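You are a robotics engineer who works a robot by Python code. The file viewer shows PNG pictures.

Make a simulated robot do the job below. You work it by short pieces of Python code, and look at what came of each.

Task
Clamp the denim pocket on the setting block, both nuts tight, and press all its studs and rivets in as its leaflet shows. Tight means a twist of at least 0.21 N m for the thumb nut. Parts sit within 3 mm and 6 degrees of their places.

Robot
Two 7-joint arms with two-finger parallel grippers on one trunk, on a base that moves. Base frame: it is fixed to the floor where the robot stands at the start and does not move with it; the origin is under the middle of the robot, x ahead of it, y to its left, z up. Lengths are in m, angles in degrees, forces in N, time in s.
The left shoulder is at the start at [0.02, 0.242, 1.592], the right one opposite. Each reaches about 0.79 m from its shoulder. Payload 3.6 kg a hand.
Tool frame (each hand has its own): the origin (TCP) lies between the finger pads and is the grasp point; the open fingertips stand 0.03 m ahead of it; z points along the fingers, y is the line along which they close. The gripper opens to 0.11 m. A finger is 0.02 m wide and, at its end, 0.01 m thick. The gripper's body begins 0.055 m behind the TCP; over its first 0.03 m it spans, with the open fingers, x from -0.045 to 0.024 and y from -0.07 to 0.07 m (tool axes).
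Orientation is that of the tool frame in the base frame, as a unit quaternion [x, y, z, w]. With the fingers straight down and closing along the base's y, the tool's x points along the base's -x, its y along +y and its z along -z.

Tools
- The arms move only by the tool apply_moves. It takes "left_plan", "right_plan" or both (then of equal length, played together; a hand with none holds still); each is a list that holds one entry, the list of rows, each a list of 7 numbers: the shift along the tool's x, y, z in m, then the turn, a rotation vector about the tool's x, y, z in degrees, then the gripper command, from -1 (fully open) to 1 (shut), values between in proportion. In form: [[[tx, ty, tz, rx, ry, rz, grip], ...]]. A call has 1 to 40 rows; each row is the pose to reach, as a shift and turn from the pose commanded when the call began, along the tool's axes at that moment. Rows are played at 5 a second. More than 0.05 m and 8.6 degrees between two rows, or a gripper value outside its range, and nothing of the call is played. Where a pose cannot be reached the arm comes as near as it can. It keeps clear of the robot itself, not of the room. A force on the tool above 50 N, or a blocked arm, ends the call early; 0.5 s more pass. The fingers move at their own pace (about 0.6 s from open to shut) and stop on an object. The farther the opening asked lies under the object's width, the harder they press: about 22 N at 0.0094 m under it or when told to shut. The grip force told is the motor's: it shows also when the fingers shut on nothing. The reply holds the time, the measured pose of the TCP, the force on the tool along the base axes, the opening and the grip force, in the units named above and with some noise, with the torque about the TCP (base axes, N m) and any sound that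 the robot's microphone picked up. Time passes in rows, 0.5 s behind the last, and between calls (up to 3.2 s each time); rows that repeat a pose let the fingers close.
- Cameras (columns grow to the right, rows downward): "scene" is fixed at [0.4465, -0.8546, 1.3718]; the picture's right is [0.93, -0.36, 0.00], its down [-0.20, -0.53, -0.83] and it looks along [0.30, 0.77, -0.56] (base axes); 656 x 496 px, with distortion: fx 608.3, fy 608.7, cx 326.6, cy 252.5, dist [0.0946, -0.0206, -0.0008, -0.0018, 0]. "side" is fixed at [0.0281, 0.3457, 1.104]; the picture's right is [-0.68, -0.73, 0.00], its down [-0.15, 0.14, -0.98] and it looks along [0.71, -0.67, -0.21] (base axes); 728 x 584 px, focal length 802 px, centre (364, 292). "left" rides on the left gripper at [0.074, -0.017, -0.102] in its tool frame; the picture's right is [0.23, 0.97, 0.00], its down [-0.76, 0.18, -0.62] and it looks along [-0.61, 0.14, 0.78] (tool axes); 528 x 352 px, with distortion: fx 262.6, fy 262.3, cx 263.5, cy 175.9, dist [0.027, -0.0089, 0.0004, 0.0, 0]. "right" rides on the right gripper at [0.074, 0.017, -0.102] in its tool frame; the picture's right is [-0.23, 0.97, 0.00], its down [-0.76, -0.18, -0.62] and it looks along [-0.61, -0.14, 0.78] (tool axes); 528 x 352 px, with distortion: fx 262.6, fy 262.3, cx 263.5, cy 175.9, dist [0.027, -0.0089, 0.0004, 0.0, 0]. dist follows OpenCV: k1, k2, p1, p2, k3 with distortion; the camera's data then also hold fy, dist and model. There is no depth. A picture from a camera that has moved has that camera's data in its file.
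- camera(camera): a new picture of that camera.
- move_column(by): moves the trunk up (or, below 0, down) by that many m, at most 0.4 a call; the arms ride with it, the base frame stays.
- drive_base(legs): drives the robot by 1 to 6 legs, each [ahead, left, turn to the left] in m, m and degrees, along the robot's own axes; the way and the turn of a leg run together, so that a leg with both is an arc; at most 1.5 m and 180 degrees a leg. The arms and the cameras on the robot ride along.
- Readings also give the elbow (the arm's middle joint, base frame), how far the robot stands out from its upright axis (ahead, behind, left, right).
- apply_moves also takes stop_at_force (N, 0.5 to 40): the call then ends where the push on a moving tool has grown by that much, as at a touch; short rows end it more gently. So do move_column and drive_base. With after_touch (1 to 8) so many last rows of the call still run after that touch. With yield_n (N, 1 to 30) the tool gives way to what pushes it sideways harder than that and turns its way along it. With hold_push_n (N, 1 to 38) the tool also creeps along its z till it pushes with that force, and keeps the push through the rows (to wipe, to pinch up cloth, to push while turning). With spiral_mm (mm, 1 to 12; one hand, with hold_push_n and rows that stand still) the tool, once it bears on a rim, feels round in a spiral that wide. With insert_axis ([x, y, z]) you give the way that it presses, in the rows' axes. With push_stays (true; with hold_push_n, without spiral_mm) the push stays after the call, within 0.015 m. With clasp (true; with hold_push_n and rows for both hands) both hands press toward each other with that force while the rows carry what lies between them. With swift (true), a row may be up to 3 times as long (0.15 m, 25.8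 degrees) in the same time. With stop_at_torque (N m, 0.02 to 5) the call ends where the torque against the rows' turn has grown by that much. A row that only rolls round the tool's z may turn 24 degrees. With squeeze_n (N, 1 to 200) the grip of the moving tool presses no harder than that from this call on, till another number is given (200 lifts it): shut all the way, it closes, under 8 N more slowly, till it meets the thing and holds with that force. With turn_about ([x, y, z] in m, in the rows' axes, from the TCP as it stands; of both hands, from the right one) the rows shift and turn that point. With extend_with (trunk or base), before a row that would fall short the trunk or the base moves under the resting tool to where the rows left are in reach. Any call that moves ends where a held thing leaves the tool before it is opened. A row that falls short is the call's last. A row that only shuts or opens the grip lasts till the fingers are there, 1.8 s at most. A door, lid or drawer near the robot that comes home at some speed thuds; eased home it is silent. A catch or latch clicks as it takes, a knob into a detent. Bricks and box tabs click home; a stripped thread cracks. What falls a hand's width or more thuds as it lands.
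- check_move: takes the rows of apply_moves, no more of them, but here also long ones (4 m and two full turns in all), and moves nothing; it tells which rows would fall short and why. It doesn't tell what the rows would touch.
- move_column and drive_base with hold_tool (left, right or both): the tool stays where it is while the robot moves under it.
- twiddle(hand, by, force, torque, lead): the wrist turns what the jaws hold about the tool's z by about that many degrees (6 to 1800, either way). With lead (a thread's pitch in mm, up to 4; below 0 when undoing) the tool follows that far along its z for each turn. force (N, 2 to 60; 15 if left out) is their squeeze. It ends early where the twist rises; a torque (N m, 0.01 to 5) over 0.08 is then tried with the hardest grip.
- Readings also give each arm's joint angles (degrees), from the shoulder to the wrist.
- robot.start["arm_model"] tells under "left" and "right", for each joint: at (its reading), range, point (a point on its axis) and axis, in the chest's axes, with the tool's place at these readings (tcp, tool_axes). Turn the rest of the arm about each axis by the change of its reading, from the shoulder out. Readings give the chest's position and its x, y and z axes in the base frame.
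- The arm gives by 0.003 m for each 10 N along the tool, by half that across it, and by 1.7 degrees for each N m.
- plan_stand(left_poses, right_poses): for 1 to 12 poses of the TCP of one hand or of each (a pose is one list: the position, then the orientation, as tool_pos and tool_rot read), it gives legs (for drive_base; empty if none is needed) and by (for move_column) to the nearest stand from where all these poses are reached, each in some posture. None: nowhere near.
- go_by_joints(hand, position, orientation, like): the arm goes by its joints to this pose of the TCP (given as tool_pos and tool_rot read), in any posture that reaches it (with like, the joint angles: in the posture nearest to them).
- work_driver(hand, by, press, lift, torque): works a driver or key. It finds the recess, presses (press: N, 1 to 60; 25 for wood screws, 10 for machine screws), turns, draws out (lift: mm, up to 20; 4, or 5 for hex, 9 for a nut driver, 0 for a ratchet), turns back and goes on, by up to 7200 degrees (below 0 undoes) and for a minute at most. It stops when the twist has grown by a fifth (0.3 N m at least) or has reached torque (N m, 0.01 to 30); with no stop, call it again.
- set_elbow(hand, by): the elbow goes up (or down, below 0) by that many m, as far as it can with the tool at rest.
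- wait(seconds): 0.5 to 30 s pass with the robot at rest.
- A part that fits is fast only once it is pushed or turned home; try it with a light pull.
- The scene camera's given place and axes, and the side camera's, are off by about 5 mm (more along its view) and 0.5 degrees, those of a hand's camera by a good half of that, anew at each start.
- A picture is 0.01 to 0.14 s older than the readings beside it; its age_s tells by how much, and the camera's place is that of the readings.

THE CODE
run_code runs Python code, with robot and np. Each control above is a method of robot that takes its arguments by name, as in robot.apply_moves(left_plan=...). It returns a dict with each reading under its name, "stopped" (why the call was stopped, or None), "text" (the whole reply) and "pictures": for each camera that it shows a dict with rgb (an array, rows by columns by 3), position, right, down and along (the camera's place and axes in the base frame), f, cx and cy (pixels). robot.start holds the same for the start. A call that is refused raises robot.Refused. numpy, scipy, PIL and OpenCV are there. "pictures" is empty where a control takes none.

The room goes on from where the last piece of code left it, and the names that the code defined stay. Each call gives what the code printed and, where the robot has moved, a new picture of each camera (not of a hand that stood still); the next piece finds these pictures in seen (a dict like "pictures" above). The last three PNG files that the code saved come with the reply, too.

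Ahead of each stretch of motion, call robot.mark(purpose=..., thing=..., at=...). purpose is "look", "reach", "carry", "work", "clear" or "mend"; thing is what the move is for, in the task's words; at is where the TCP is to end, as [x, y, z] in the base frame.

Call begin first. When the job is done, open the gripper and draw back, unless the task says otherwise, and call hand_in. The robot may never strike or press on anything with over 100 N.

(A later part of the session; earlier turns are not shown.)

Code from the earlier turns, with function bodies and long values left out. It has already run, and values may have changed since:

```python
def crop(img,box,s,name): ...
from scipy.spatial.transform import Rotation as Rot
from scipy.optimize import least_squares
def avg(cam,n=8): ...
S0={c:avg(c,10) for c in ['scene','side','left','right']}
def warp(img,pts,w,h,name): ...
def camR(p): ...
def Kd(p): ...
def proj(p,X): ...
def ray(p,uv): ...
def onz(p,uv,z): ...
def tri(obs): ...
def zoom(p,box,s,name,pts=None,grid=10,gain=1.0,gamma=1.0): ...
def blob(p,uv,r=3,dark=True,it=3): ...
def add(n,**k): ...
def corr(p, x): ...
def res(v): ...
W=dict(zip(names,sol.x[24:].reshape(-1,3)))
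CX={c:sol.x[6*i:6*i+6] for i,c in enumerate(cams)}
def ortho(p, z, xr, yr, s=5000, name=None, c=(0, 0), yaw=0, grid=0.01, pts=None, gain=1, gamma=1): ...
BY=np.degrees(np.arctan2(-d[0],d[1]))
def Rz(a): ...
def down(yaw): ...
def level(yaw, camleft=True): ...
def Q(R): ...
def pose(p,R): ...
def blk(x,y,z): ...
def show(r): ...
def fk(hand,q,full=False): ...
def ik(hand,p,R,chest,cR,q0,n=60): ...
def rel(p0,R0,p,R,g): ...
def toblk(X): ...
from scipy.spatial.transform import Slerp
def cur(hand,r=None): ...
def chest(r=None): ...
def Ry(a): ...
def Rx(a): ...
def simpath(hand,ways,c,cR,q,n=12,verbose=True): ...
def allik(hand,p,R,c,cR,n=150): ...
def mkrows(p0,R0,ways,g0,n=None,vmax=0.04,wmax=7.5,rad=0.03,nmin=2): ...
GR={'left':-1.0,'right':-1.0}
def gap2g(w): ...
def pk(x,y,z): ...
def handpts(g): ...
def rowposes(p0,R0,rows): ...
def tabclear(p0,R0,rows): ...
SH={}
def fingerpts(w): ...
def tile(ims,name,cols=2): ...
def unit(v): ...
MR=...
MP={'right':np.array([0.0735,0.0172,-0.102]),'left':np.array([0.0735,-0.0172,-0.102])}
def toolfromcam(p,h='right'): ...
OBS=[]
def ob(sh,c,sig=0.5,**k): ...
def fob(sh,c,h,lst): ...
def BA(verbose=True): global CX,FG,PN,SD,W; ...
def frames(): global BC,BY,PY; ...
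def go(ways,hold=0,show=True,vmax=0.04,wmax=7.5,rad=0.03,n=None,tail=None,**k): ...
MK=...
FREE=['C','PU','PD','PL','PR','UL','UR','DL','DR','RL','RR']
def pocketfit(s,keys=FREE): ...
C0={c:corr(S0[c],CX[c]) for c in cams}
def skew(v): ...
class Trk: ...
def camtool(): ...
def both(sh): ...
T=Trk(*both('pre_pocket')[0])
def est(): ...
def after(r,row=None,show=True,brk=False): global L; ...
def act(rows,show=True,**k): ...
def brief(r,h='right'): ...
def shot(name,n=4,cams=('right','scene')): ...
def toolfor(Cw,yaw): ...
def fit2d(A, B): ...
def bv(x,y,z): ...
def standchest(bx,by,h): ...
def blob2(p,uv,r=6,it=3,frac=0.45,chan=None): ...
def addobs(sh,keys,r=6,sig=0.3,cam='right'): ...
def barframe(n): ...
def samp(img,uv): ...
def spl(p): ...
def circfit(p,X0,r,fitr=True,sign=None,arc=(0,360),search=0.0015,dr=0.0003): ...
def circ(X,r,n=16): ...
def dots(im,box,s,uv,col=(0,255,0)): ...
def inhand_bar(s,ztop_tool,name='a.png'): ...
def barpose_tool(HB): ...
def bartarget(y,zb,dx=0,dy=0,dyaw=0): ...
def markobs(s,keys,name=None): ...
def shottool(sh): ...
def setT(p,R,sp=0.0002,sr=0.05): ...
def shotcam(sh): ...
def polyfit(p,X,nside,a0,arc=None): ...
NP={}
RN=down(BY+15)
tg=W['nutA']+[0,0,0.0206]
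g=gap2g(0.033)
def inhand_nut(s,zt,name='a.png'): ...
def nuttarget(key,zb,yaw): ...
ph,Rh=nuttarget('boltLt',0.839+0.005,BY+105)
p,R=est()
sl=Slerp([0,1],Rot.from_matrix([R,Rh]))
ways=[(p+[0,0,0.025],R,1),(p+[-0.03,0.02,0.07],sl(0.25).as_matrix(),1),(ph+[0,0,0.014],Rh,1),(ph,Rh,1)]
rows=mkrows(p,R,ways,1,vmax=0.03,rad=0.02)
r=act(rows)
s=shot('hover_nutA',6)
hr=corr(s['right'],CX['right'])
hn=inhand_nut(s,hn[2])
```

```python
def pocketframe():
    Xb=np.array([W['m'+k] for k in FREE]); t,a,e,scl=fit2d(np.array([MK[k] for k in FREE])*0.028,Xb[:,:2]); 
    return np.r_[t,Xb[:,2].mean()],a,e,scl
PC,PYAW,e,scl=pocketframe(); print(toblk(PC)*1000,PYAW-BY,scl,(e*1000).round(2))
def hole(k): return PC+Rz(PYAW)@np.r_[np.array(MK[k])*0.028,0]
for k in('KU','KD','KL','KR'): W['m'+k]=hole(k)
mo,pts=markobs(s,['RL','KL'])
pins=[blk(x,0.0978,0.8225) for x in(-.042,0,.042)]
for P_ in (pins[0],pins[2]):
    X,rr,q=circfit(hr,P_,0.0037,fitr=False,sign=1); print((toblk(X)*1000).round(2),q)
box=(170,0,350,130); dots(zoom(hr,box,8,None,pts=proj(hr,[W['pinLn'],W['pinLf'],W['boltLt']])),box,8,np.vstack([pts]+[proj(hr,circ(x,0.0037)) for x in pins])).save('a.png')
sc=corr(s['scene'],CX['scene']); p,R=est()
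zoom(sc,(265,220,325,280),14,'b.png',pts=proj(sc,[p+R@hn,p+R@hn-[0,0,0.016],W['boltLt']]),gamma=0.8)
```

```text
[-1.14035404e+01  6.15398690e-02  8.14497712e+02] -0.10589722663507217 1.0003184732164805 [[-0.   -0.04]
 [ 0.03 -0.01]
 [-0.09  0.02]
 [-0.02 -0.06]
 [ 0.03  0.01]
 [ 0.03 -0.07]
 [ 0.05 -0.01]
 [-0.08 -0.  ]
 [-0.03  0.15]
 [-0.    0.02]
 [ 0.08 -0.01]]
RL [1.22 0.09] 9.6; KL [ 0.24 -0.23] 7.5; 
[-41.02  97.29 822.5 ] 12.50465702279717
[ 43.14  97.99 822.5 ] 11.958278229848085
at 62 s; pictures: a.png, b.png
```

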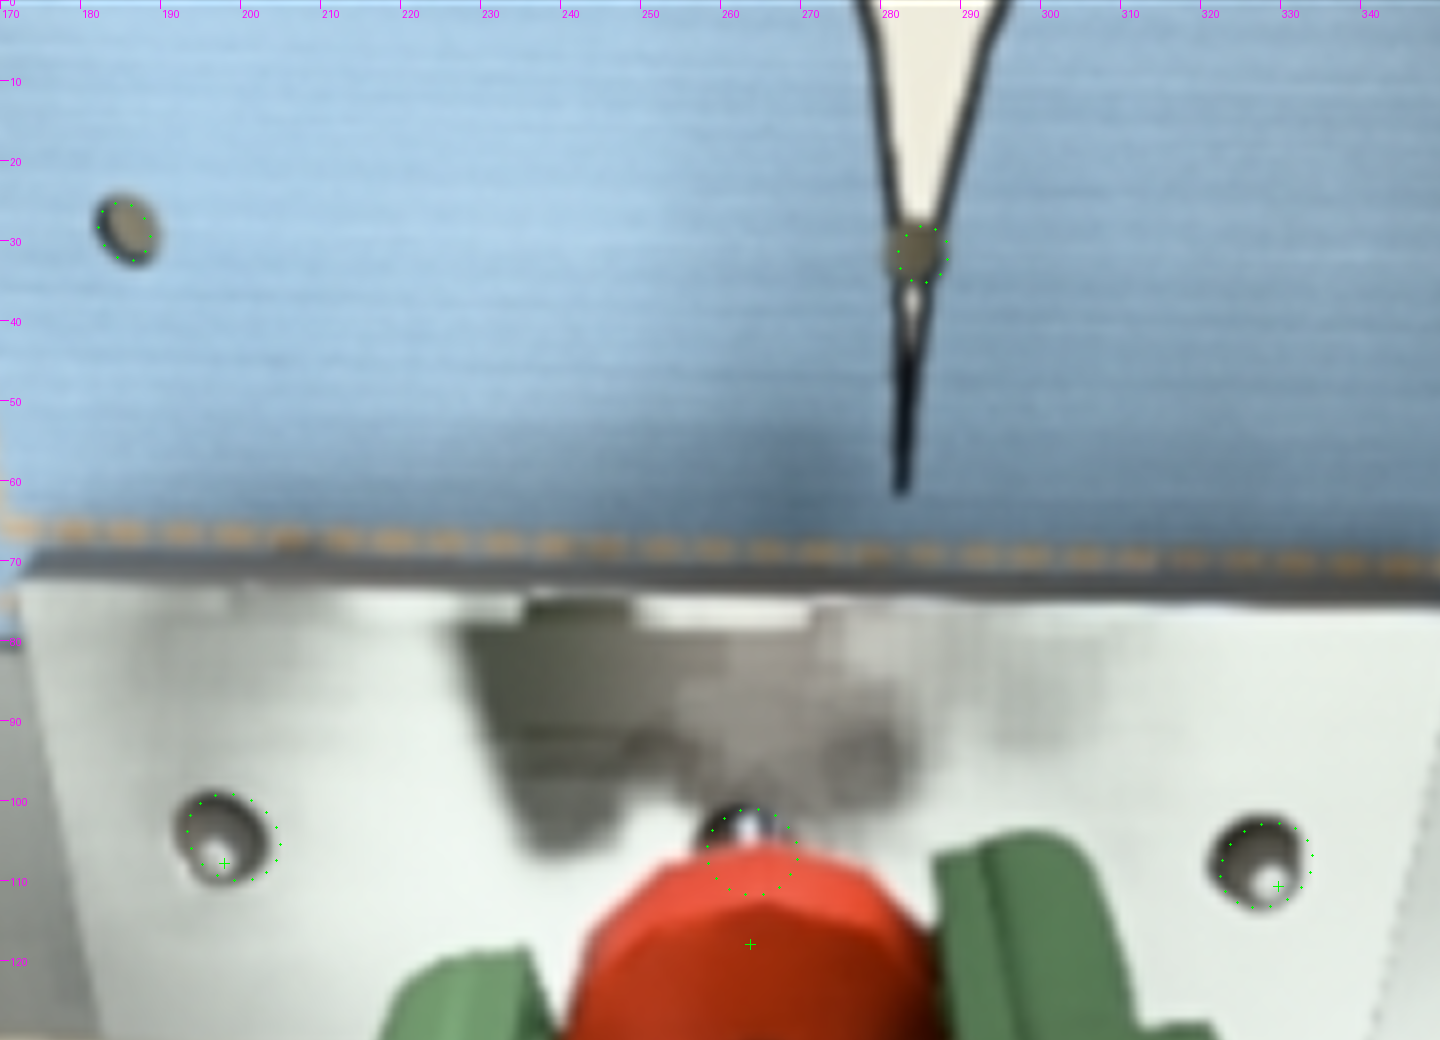

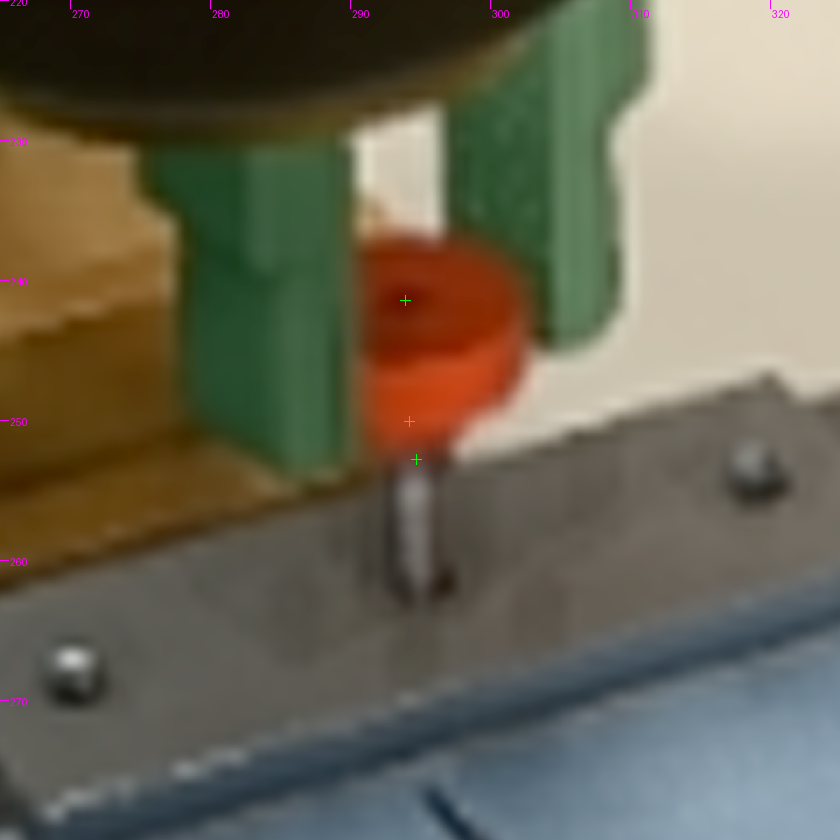

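```python
p,R=est(); setT(p+bv(-0.0007,0.00015,0),R,0.0003)
ph,Rh=nuttarget('boltLt',0.8415,BY+105); pt,_=nuttarget('boltLt',0.822,BY+105)
robot.mark(purpose='carry',thing='left thumb nut',at=pt.tolist())
p,R=est(); zs=np.r_[np.arange(0.8415,0.830,-0.0012),np.arange(0.829,0.8215,-0.0015)]
rows=[rel(p,R,nuttarget('boltLt',z,BY+105)[0],Rh,1) for z in zs]
Tsave=(ph.copy(),Rh.copy())
r=act(rows,stop_at_force=3.5)
print('nut bottom',T.p[2]-hn[2]-0.016)
s=shot('touch_nutA',4); sc=corr(s['scene'],CX['scene']); zoom(sc,(265,220,325,280),14,'b.png',gamma=0.8); inhand_nut(s,hn[2])
```

```text
t 64.1 stop stopped in row 8 (right hand): the force on the tool changed by as much as was asked; the commanded pose now lies on the row's line, as far along as the tool got | pos [ 0.6916 -0.1021  0.8721] F [-0.5, 0.3, 1.3]  T [-0.01, 0.05, -0.01] gap 0.0264 gf 21.9 q [111.8, 45.0, -103.9, 114.4, 120.6, -96.1, -7.1]
   > stopped in row 8 (right hand): the force on the tool changed by as much as was asked; the commanded pose now lies on the row's line, as far along as the tool got
   est blk [  2.2  97.7 873. ] meas blk [  2.2  97.7 873. ] rot vs down [2.0000e-02 2.9000e-01 1.0477e+02] innov [ 1.8  0.4 12.4] [ 0.3 -0.2  1.8]
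nut bottom 0.8363085265538022
nut in hand [-0.25  0.04 20.69] r 3.28 8.5 (np.float64(7.654863922608038), np.float64(16.0), np.float64(0.013499999999999995))
at 64 s; pictures: scene, right, side, b.png, a.png
```

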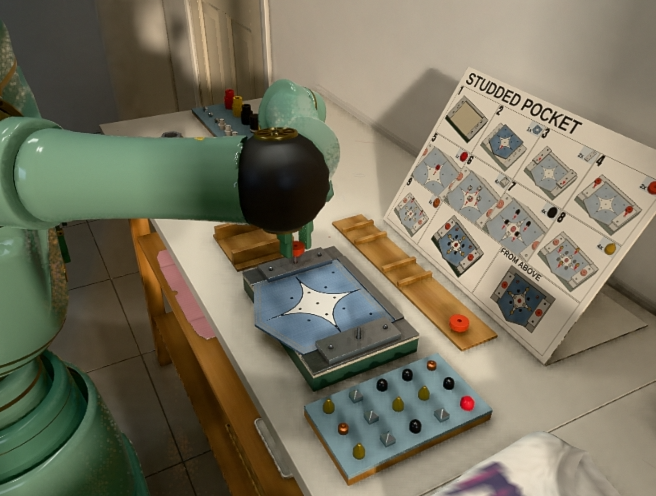

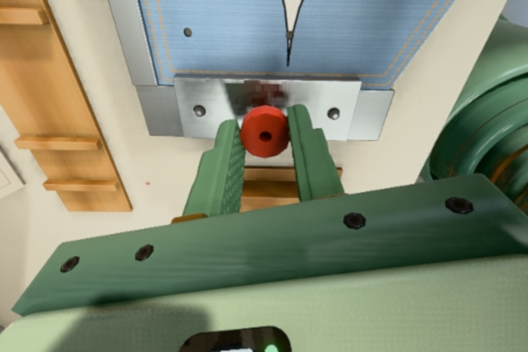

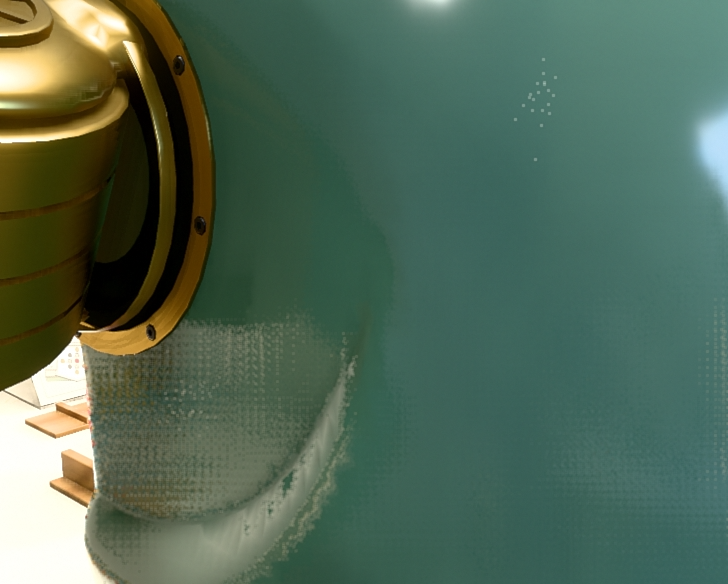

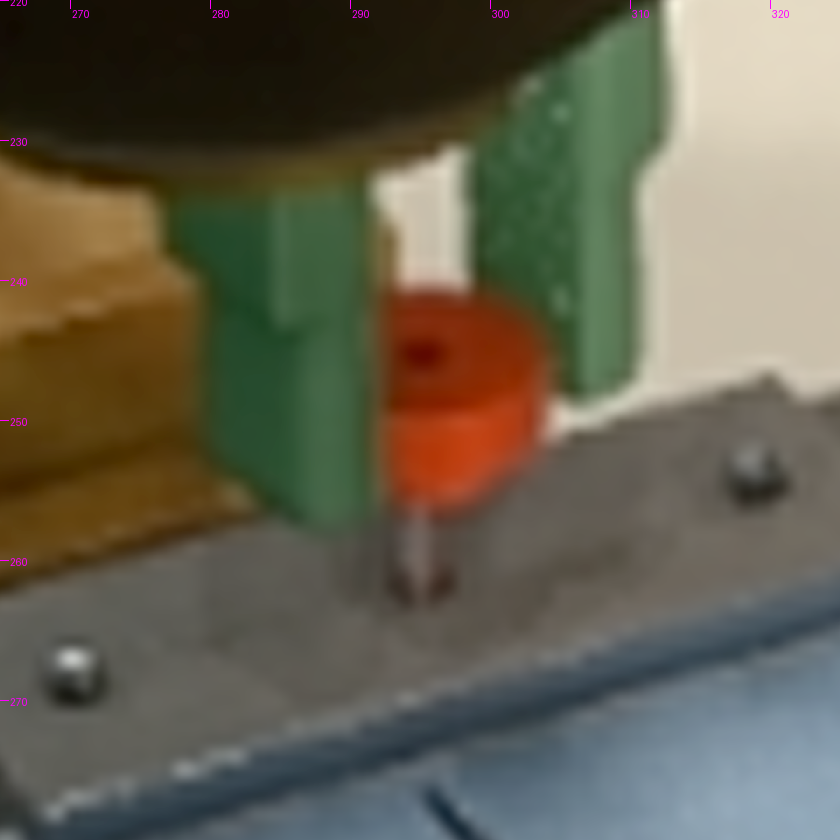

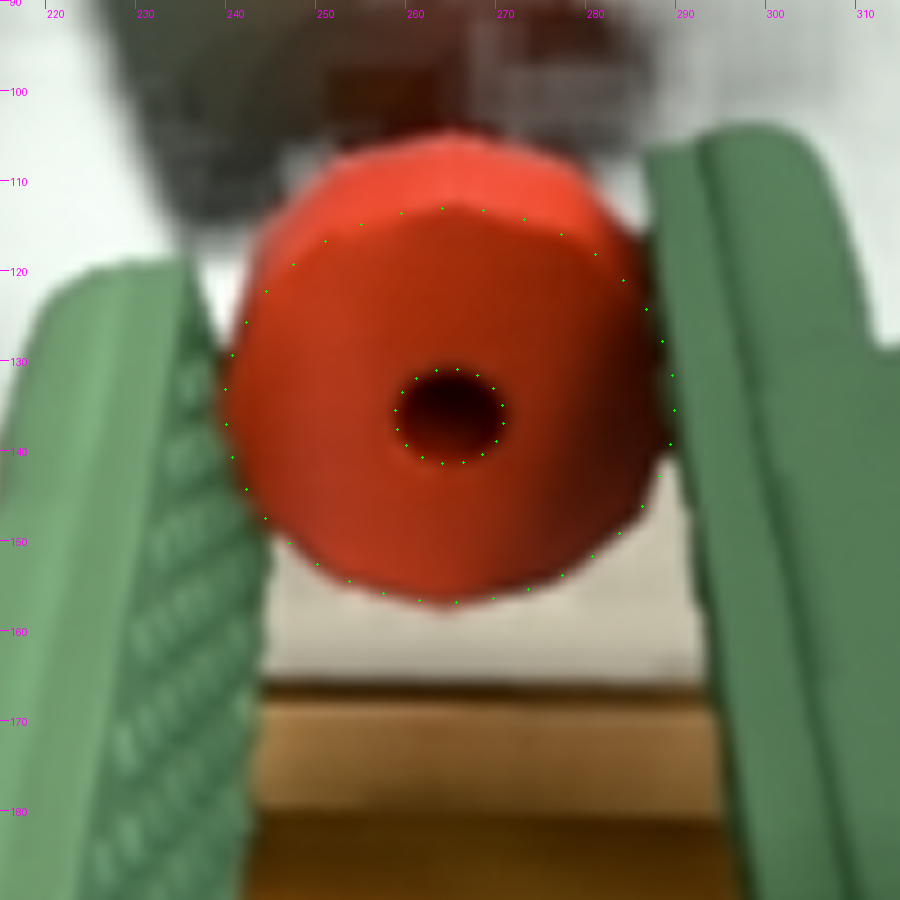

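```python
def localize(s,feats,sp=0.0008,sr=0.1,verbose=True,search=0.002,name=None,zs=None):
    """feats: list of (X,r); returns tool pose from circle features"""
    hr=corr(s['right'],CX['right']); p0,R0=toolfromcam(s['right']); Xs=[];us=[];pts=[]
    for X,r_ in feats:
        u=proj(hr,X)[0]
        if not(6<u[0]<521 and 6<u[1]<340): continue
        Xf,rr,q=circfit(hr,X,r_,fitr=False,sign=1,search=search); Xs.append(X); us.append(proj(hr,Xf)[0]); pts.append(proj(hr,circ(Xf,rr,10)))
    Xs=np.array(Xs); us=np.array(us)
    def cam(v):
        R=Rot.from_rotvec(v[3:]).as_matrix()@R0; q=dict(s['right']); q['position']=p0+v[:3]+R@MP['right']; q['right'],q['down'],q['along']=MR['right']@R.T
        return corr(q,CX['right']),p0+v[:3],R
    f=lambda v: np.r_[((proj(cam(v)[0],Xs)-us)/0.2).ravel(),v[:3]/np.array([sp,sp,zs or sp]),v[3:]/np.radians(sr)]
    so=least_squares(f,np.zeros(6),loss='soft_l1',x_scale=1e-3); c_,p,R=cam(so.x)
    if verbose: print('loc blk',(toblk(p)*1000).round(2),'shift',(Rz(-BY)@so.x[:3]*1000).round(2),np.degrees(so.x[3:]).round(2),'n',len(Xs),'res',np.abs(proj(c_,Xs)-us).max(1).round(1))
    if name: dots(zoom(hr,(0,0,528,240),2.8,None,grid=0),(0,0),2.8,np.vstack(pts)).save(name)
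    return p,R,c_
FL=[(W['mRL'],0.0021),(hole('KL'),0.0021)]
p1,R1,c1=localize(SH['hover_nutA'],FL,zs=0.0004)
for x in(-.042,.042):
    X,rr,q=circfit(c1,blk(x,0.0978,0.8225),0.0037,fitr=False,sign=1); print((toblk(X)*1000).round(2)); FL.append((X,0.0037))
p2,R2,c2=localize(s,FL,sp=0.0015,name='a.png')
print('nut centre',(toblk(p2+R2@hn)*1000).round(2),'bolt',(toblk(W['boltLt'])*1000).round(2))
```

```text
loc blk [ -1.28  97.96 880.59] shift [-0.85  0.13 -0.2 ] [ 0.01  0.03 -0.05] n 2 res [0.1 0.1]
[-41.84  97.38 822.5 ]
[ 42.2   97.99 822.5 ]
loc blk [  1.35  98.01 872.84] shift [-0.85  0.35 -0.16] [ 0.   -0.01  0.04] n 4 res [0.1 0.1 0.1 0.1]
nut centre [  1.19  98.14 852.15] bolt [1.2000e-01 9.7790e+01 8.3892e+02]
at 64 s; pictures: a.png
```

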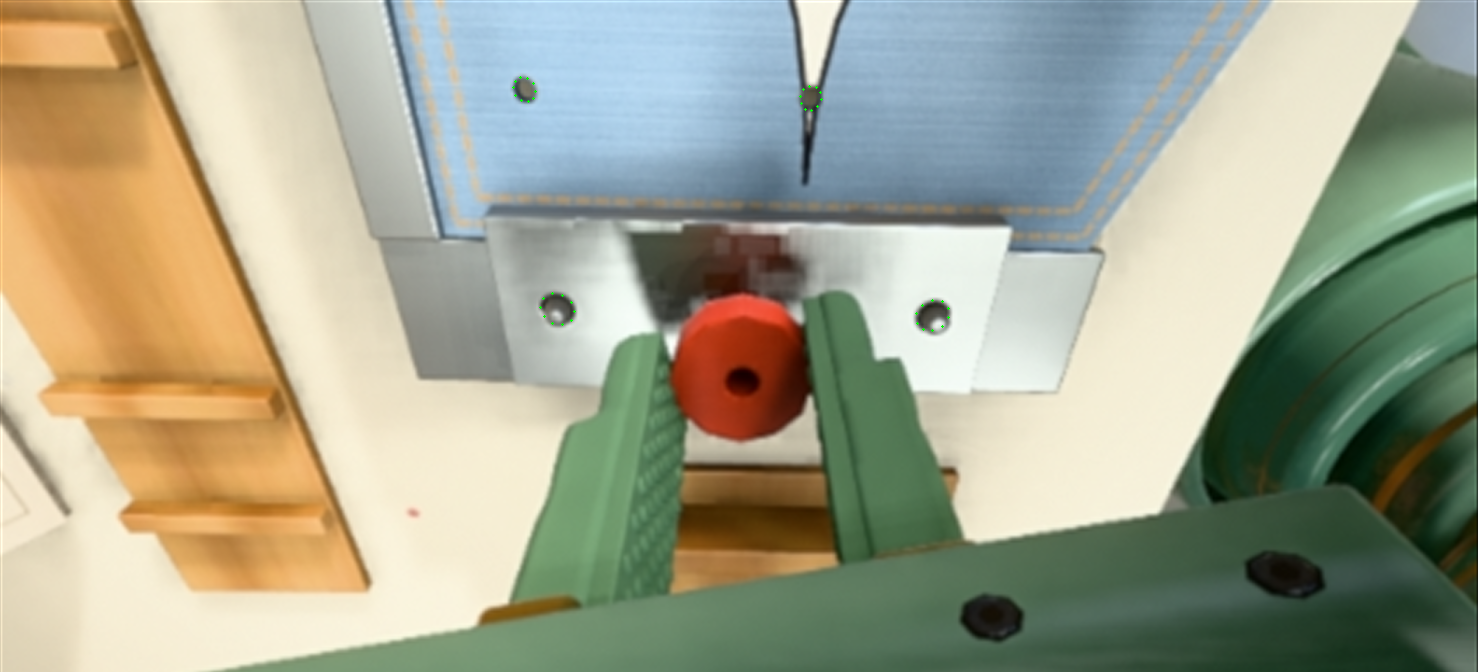

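```python
setT(p2,R2,0.0003); p,R=est(); d=W['boltLt']-(p+R@hn); d[2]=0
rows=[rel(p,R,p+d*f,R,1) for f in(0.5,0.9,0.9,0.9)]
robot.mark(purpose='work',thing='left thumb nut',at=(p+d).tolist())
r=act(rows,hold_push_n=4)
s=shot('push_nutA',4); p2,R2,c2=localize(s,FL,sp=0.0015); print('nut centre',(toblk(p2+R2@hn)*1000).round(2))
```

```text
t 65.1 stop None | pos [ 0.6909 -0.102   0.8725] F [-0.4, 1.5, 2.8] [-0.98, 1.02, 2.94] T [0.08, 0.03, 0.01] gap 0.0264 gf 22.2 q [111.7, 45.3, -103.9, 114.6, 120.4, -95.9, -7.2]
   est blk [7.000e-01 9.820e+01 8.721e+02] meas blk [6.00e-01 9.84e+01 8.73e+02] rot vs down [6.0000e-02 7.0000e-02 1.0479e+02] innov [ 1.1  0.2 -1.2] [-1.6  0.6  1. ]
loc blk [6.5000e-01 9.7450e+01 8.7242e+02] shift [ 0.83 -1.32 -1.08] [ 0.  0. -0.] n 4 res [0.1 0.2 0.1 0. ]
nut centre [5.6000e-01 9.7640e+01 8.5173e+02]
at 65 s; pictures: scene, side
```

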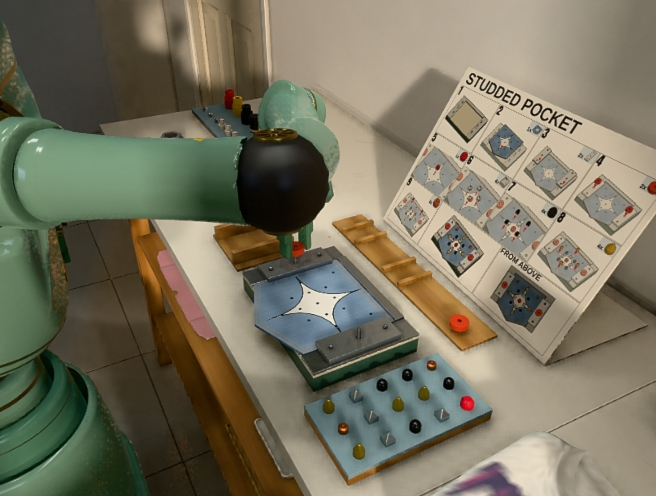

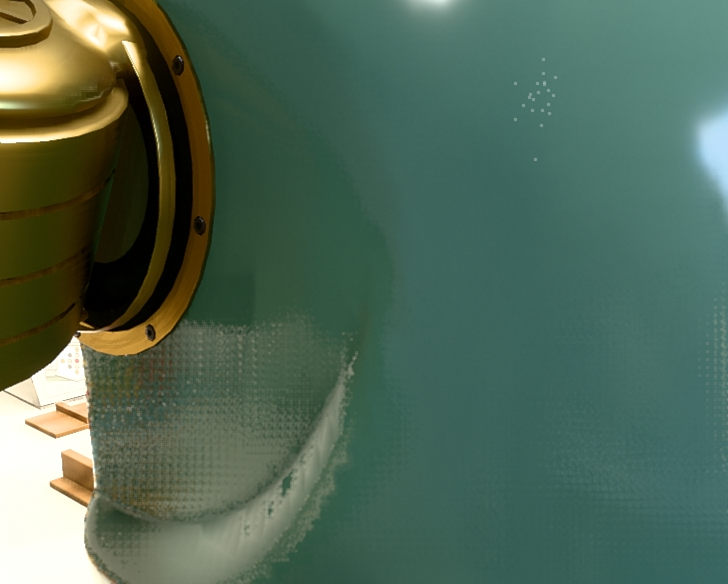

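```python
setT(p2,R2,0.0003); p,R=est(); d=R.T@bv(-0.0003,0.0001,0)
angs=[6,18]+list(range(36,181,18))+[186]
rows=[[d[0],d[1],0,0,0,a,1] for a in angs]+[[d[0],d[1],0,0,0,186,1]]
print(robot.check_move(right_plan=[rows])['text'])
robot.mark(purpose='work',thing='left thumb nut',at=p.tolist())
r=act(rows,hold_push_n=5,stop_at_torque=0.15); print([l for l in r['text'].split('\n') if 'allow' in l])
s=shot('turn_nutA',4); sc=corr(s['scene'],CX['scene']); zoom(sc,(265,220,325,280),14,'b.png',gamma=0.8); inhand_nut(s,hn[2])
```

```text
every row is in reach
t 68.1 stop None | pos [ 0.6893 -0.1033  0.8605] F [-0.9, 2.8, 5.5]  T [0.02, 0.06, 0.04] gap 0.0264 gf 21.8 q [130.9, 37.2, -130.7, 114.8, 120.5, -70.9, 168.0]
   est blk [-4.000e-01  9.700e+01  8.593e+02] meas blk [-5.000e-01  9.750e+01  8.609e+02] rot vs down [ 3.50e-01  4.00e-02 -8.13e+01] innov [ -0.5  -1.2 -13.6] [-0.4  1.1  0.8]
["right joints allow a turn about the tool's z of: [10.0, -360.0]"]
nut in hand [ 0.32  0.07 20.69] r 3.58 7.9 (np.float64(5.9805909166339655), np.float64(8.0), np.float64(0.013599999999999994))
at 68 s; pictures: scene, right, side, b.png, a.png
```

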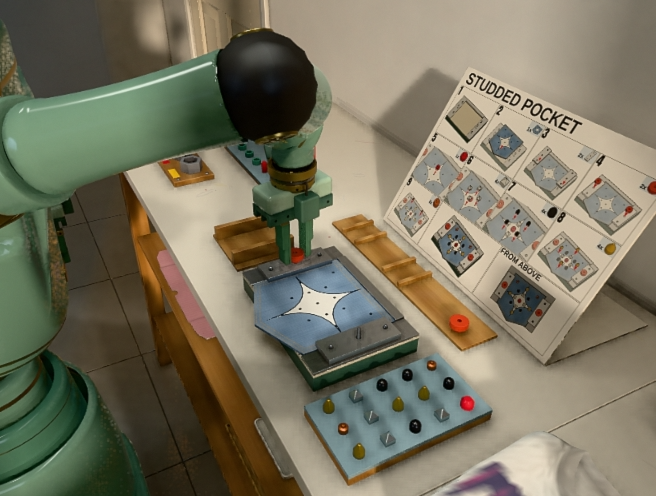

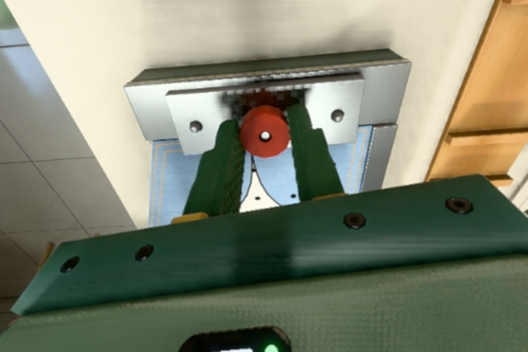

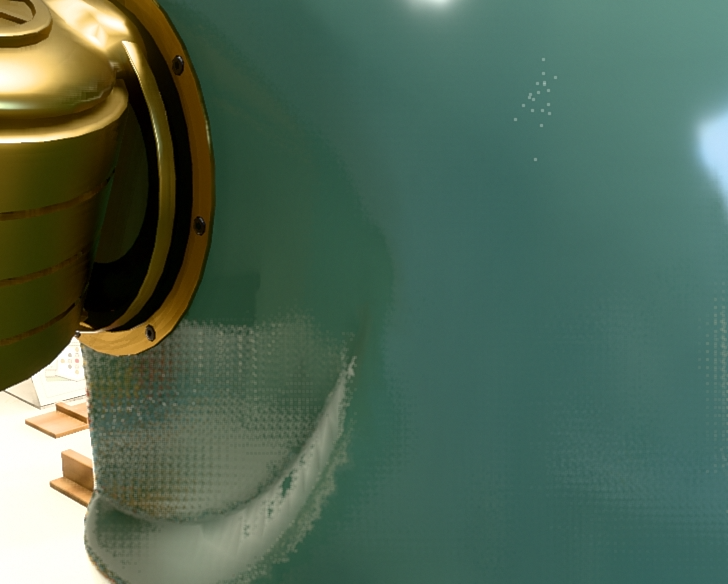

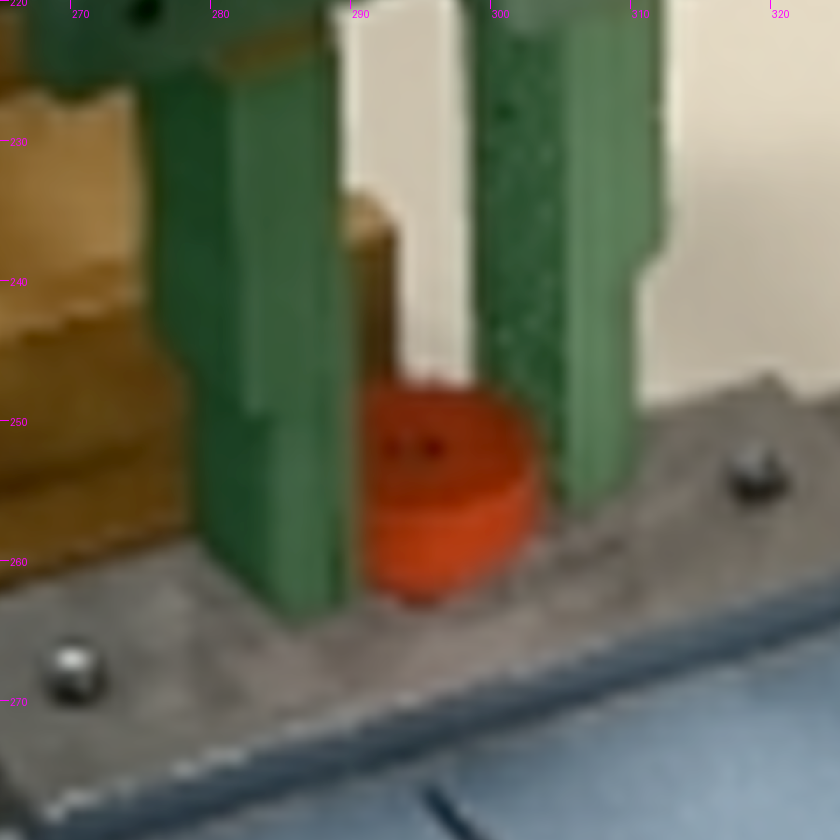

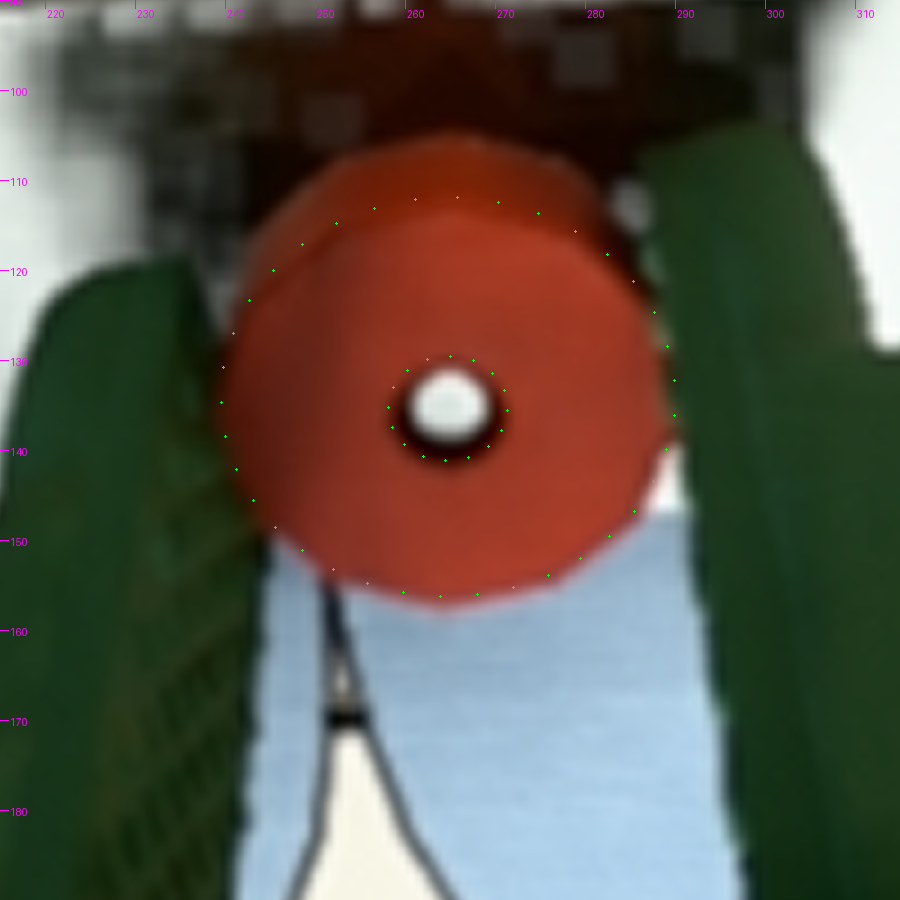

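```python
robot.mark(purpose='work',thing='left thumb nut',at=(T.p-[0,0,0.001]).tolist())
r=robot.twiddle(hand='right',by=1080,force=15,torque=0.28,lead=1.0); after(r); print([l for l in r['text'].split('\n') if 'allow' in l]); print({k:v for k,v in r.items() if not k.startswith(('left','right','text','pict','chest'))})
GR['right']=gap2g(r['right_finger_gap'])
```

```text
t 131.2 stop None | pos [ 0.6888 -0.1021  0.8583] F [0.5, -0.2, -0.6] [0.2, -0.4, -0.13] T [0.06, 0.01, 0.0] gap 0.0416 gf 0.0 q [121.1, 41.7, -118.4, 114.5, 118.7, -82.4, 164.2]
   > fingers rolled: 1070.0
   > strokes: 7
   est blk [ -0.9  98.9 858.4] meas blk [ -0.9  98.9 858.4] rot vs down [ -0.16   0.24 -71.8 ] innov [-0.4  1.1 -1. ] [-0.5  1.6  0.1]
[]
{'stopped': None, 'clock': 131.2, 'trunk travel left (down, up)': [-0.205, 0.558], 'robot x, y, heading': [0.1951, 0.0318, 6.8], 'stands out': [0.537, 0.311, 0.56, 0.503], 'fingers rolled': 1070.0, 'strokes': 7}
at 131 s; pictures: scene, right, side
```

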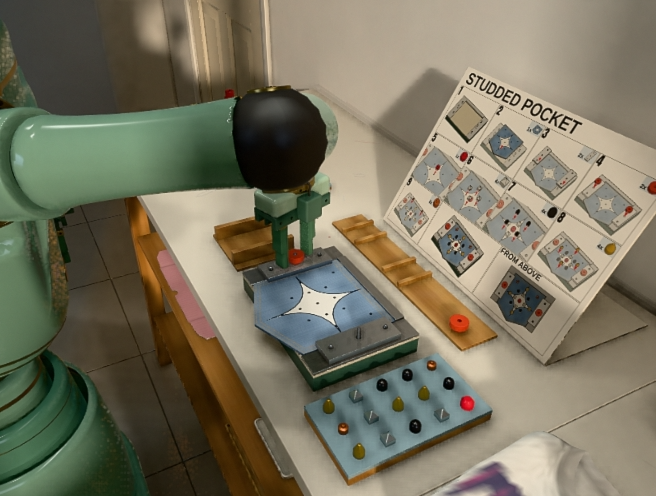

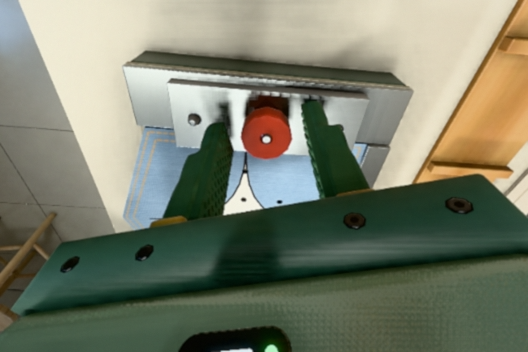

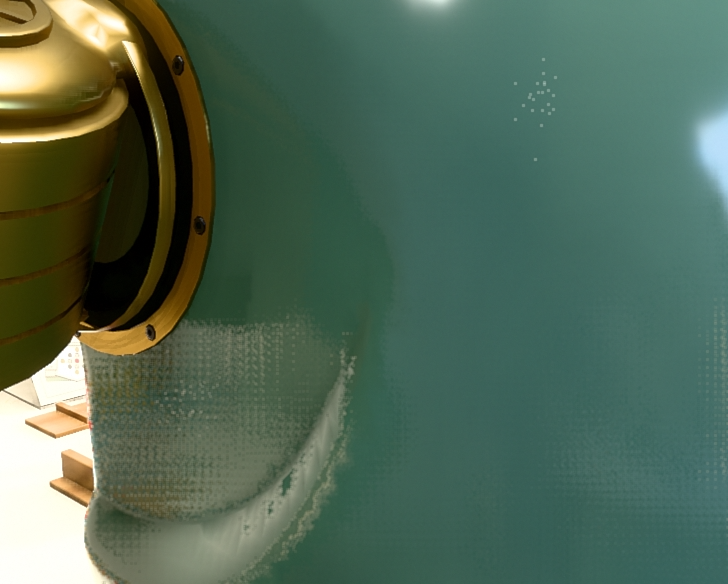

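```python
print(r['text'])
s=shot('tw1_nutA',8); sc=corr(s['scene'],CX['scene']); s0=SH['turn_nutA']
tile([zoom(s0['scene'],(280,238,312,270),20,None,grid=5,gamma=0.7),zoom(s['scene'],(280,238,312,270),20,None,grid=5,gamma=0.7,pts=proj(sc,[np.r_[W['boltLt'][:2],z] for z in(0.8385,0.8225)])),zoom(s0['right'],(235,95,299,165),10,None,gamma=0.6),zoom(s['right'],(235,95,299,165),10,None,gamma=0.6)],'a.png')
```

```text
clock: 131.2
left_tool_pos: [0.3185, 0.4479, 0.6204]
left_tool_rot: [-0.057, 0.998, 0.001, 0.0]
left_contact_force: [-0.2, 0.1, 0.3]
left_mean force: [-0.19, -0.09, -0.03]
left_ft_torque: [0.02, -0.03, -0.01]
left_finger_gap: 0.1103
left_finger_force: 0.0
left_joint angles: [-49.0, 50.0, 10.2, 126.1, 54.5, -71.4, 44.2]
left_elbow: [0.0843, 0.5043, 0.9726]
right_tool_pos: [0.6888, -0.1021, 0.8583]
right_tool_rot: [0.539, 0.842, -0.001, -0.002]
right_contact_force: [0.5, -0.2, -0.6]
right_mean force: [0.2, -0.4, -0.13]
right_ft_torque: [0.06, 0.01, 0.0]
right_finger_gap: 0.0416
right_finger_force: 0.0
right_joint angles: [121.1, 41.7, -118.4, 114.5, 118.7, -82.4, 164.2]
right_elbow: [0.5932, -0.355, 1.1472]
trunk travel left (down, up): [-0.205, 0.558]
robot x, y, heading: [0.1951, 0.0318, 6.8]
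stands out: [0.537, 0.311, 0.56, 0.503]
chest position: [0.2819, 0.0404, 1.0919]
chest axes: [[0.9629, 0.1115, -0.2457], [-0.1151, 0.9934, -0.0001], [0.2441, 0.0283, 0.9693]]
fingers rolled: 1070.0
strokes: 7
at 131 s; pictures: a.png
```

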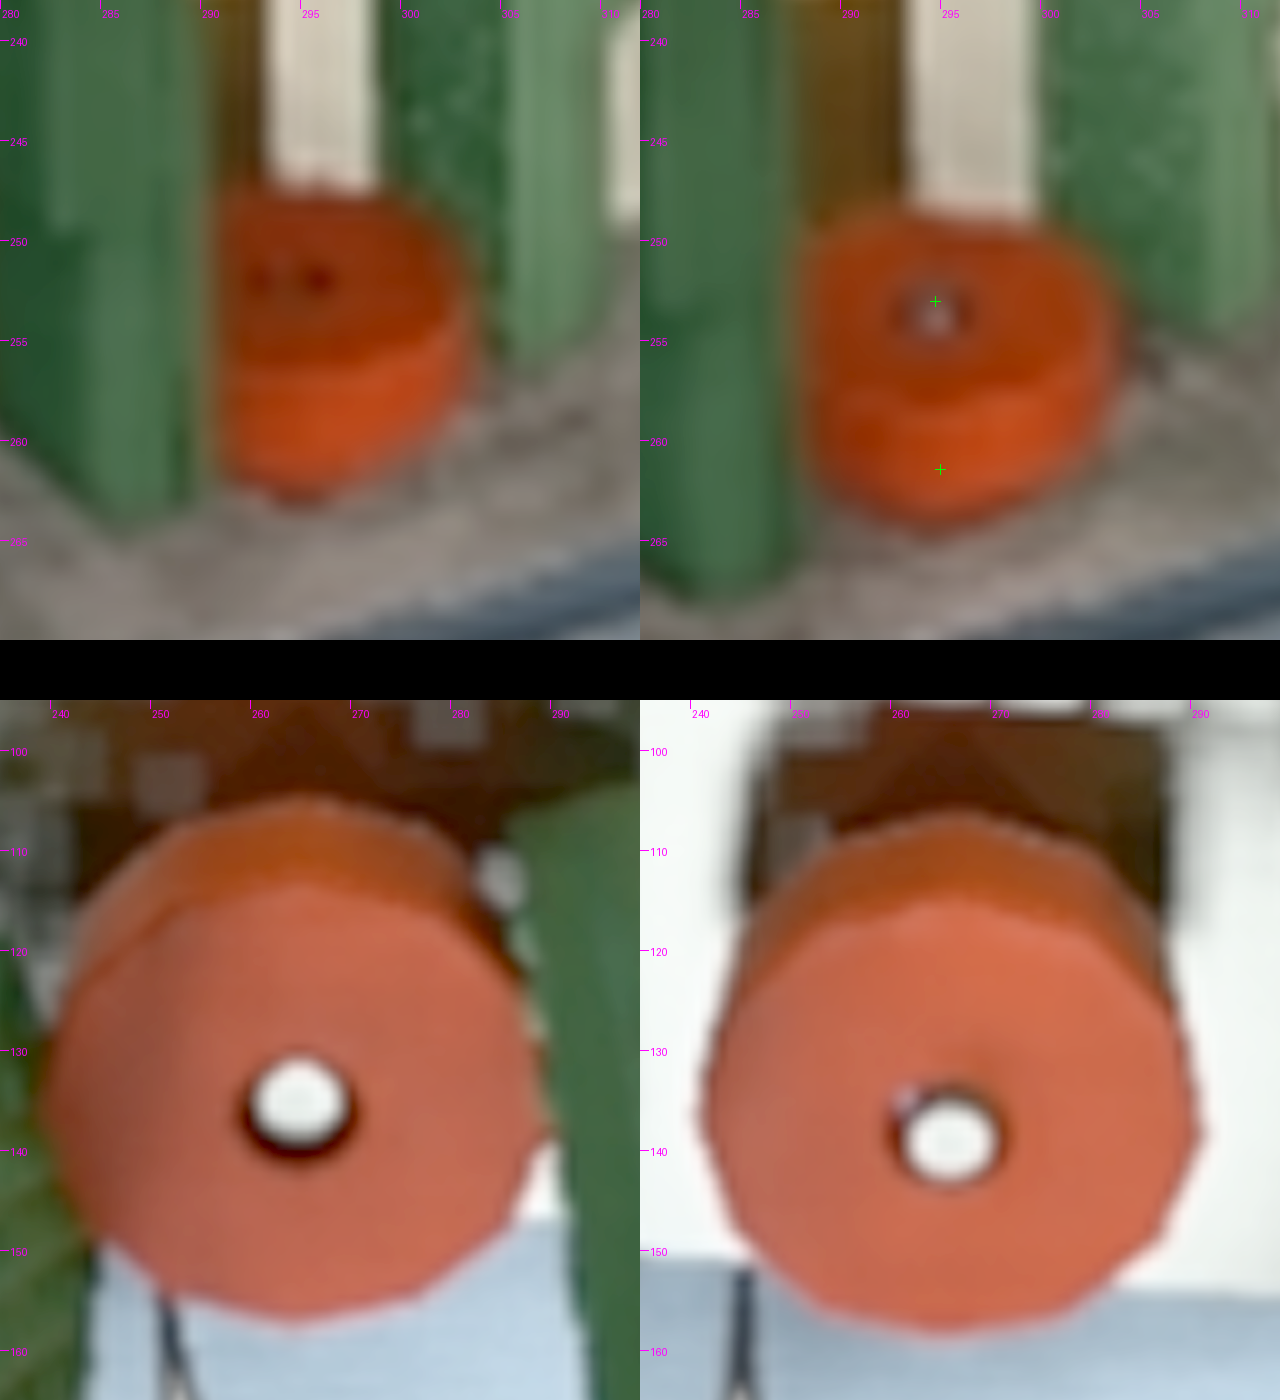

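```python
robot.mark(purpose='work',thing='left thumb nut',at=(T.p-[0,0,0.001]).tolist())
r=robot.twiddle(hand='right',by=720,force=15,torque=0.28,lead=1.0); after(r)
GR['right']=gap2g(r['right_finger_gap'])
s0=s; s=shot('tw2_nutA',8); sc=corr(s['scene'],CX['scene'])
tile([zoom(s0['scene'],(280,238,312,270),20,None,grid=5,gamma=0.7),zoom(s['scene'],(280,238,312,270),20,None,grid=5,gamma=0.7),zoom(s0['right'],(235,95,299,165),10,None,gamma=0.6),zoom(s['right'],(235,95,299,165),10,None,gamma=0.6)],'a.png')
```

```text
t 162.5 stop the twist at the wrist rose to the torque asked for | pos [ 0.6914 -0.1019  0.8567] F [0.3, 0.1, -0.3] [0.04, -0.17, 0.38] T [0.02, -0.01, -0.03] gap 0.0414 gf 0.0 q [113.7, 44.0, -109.3, 114.0, 118.3, -90.5, 111.9]
   > fingers rolled: 305.0
   > strokes: 4
   > stopped: the twist at the wrist rose to the torque asked for
   est blk [  1.6  98.5 856.6] meas blk [  1.6  98.5 856.6] rot vs down [ -0.19   0.42 -16.52] innov [ 2.9 -0.6 -1.7] [-0.8  0.9 -0.1]
at 163 s; pictures: scene, right, side, a.png
```

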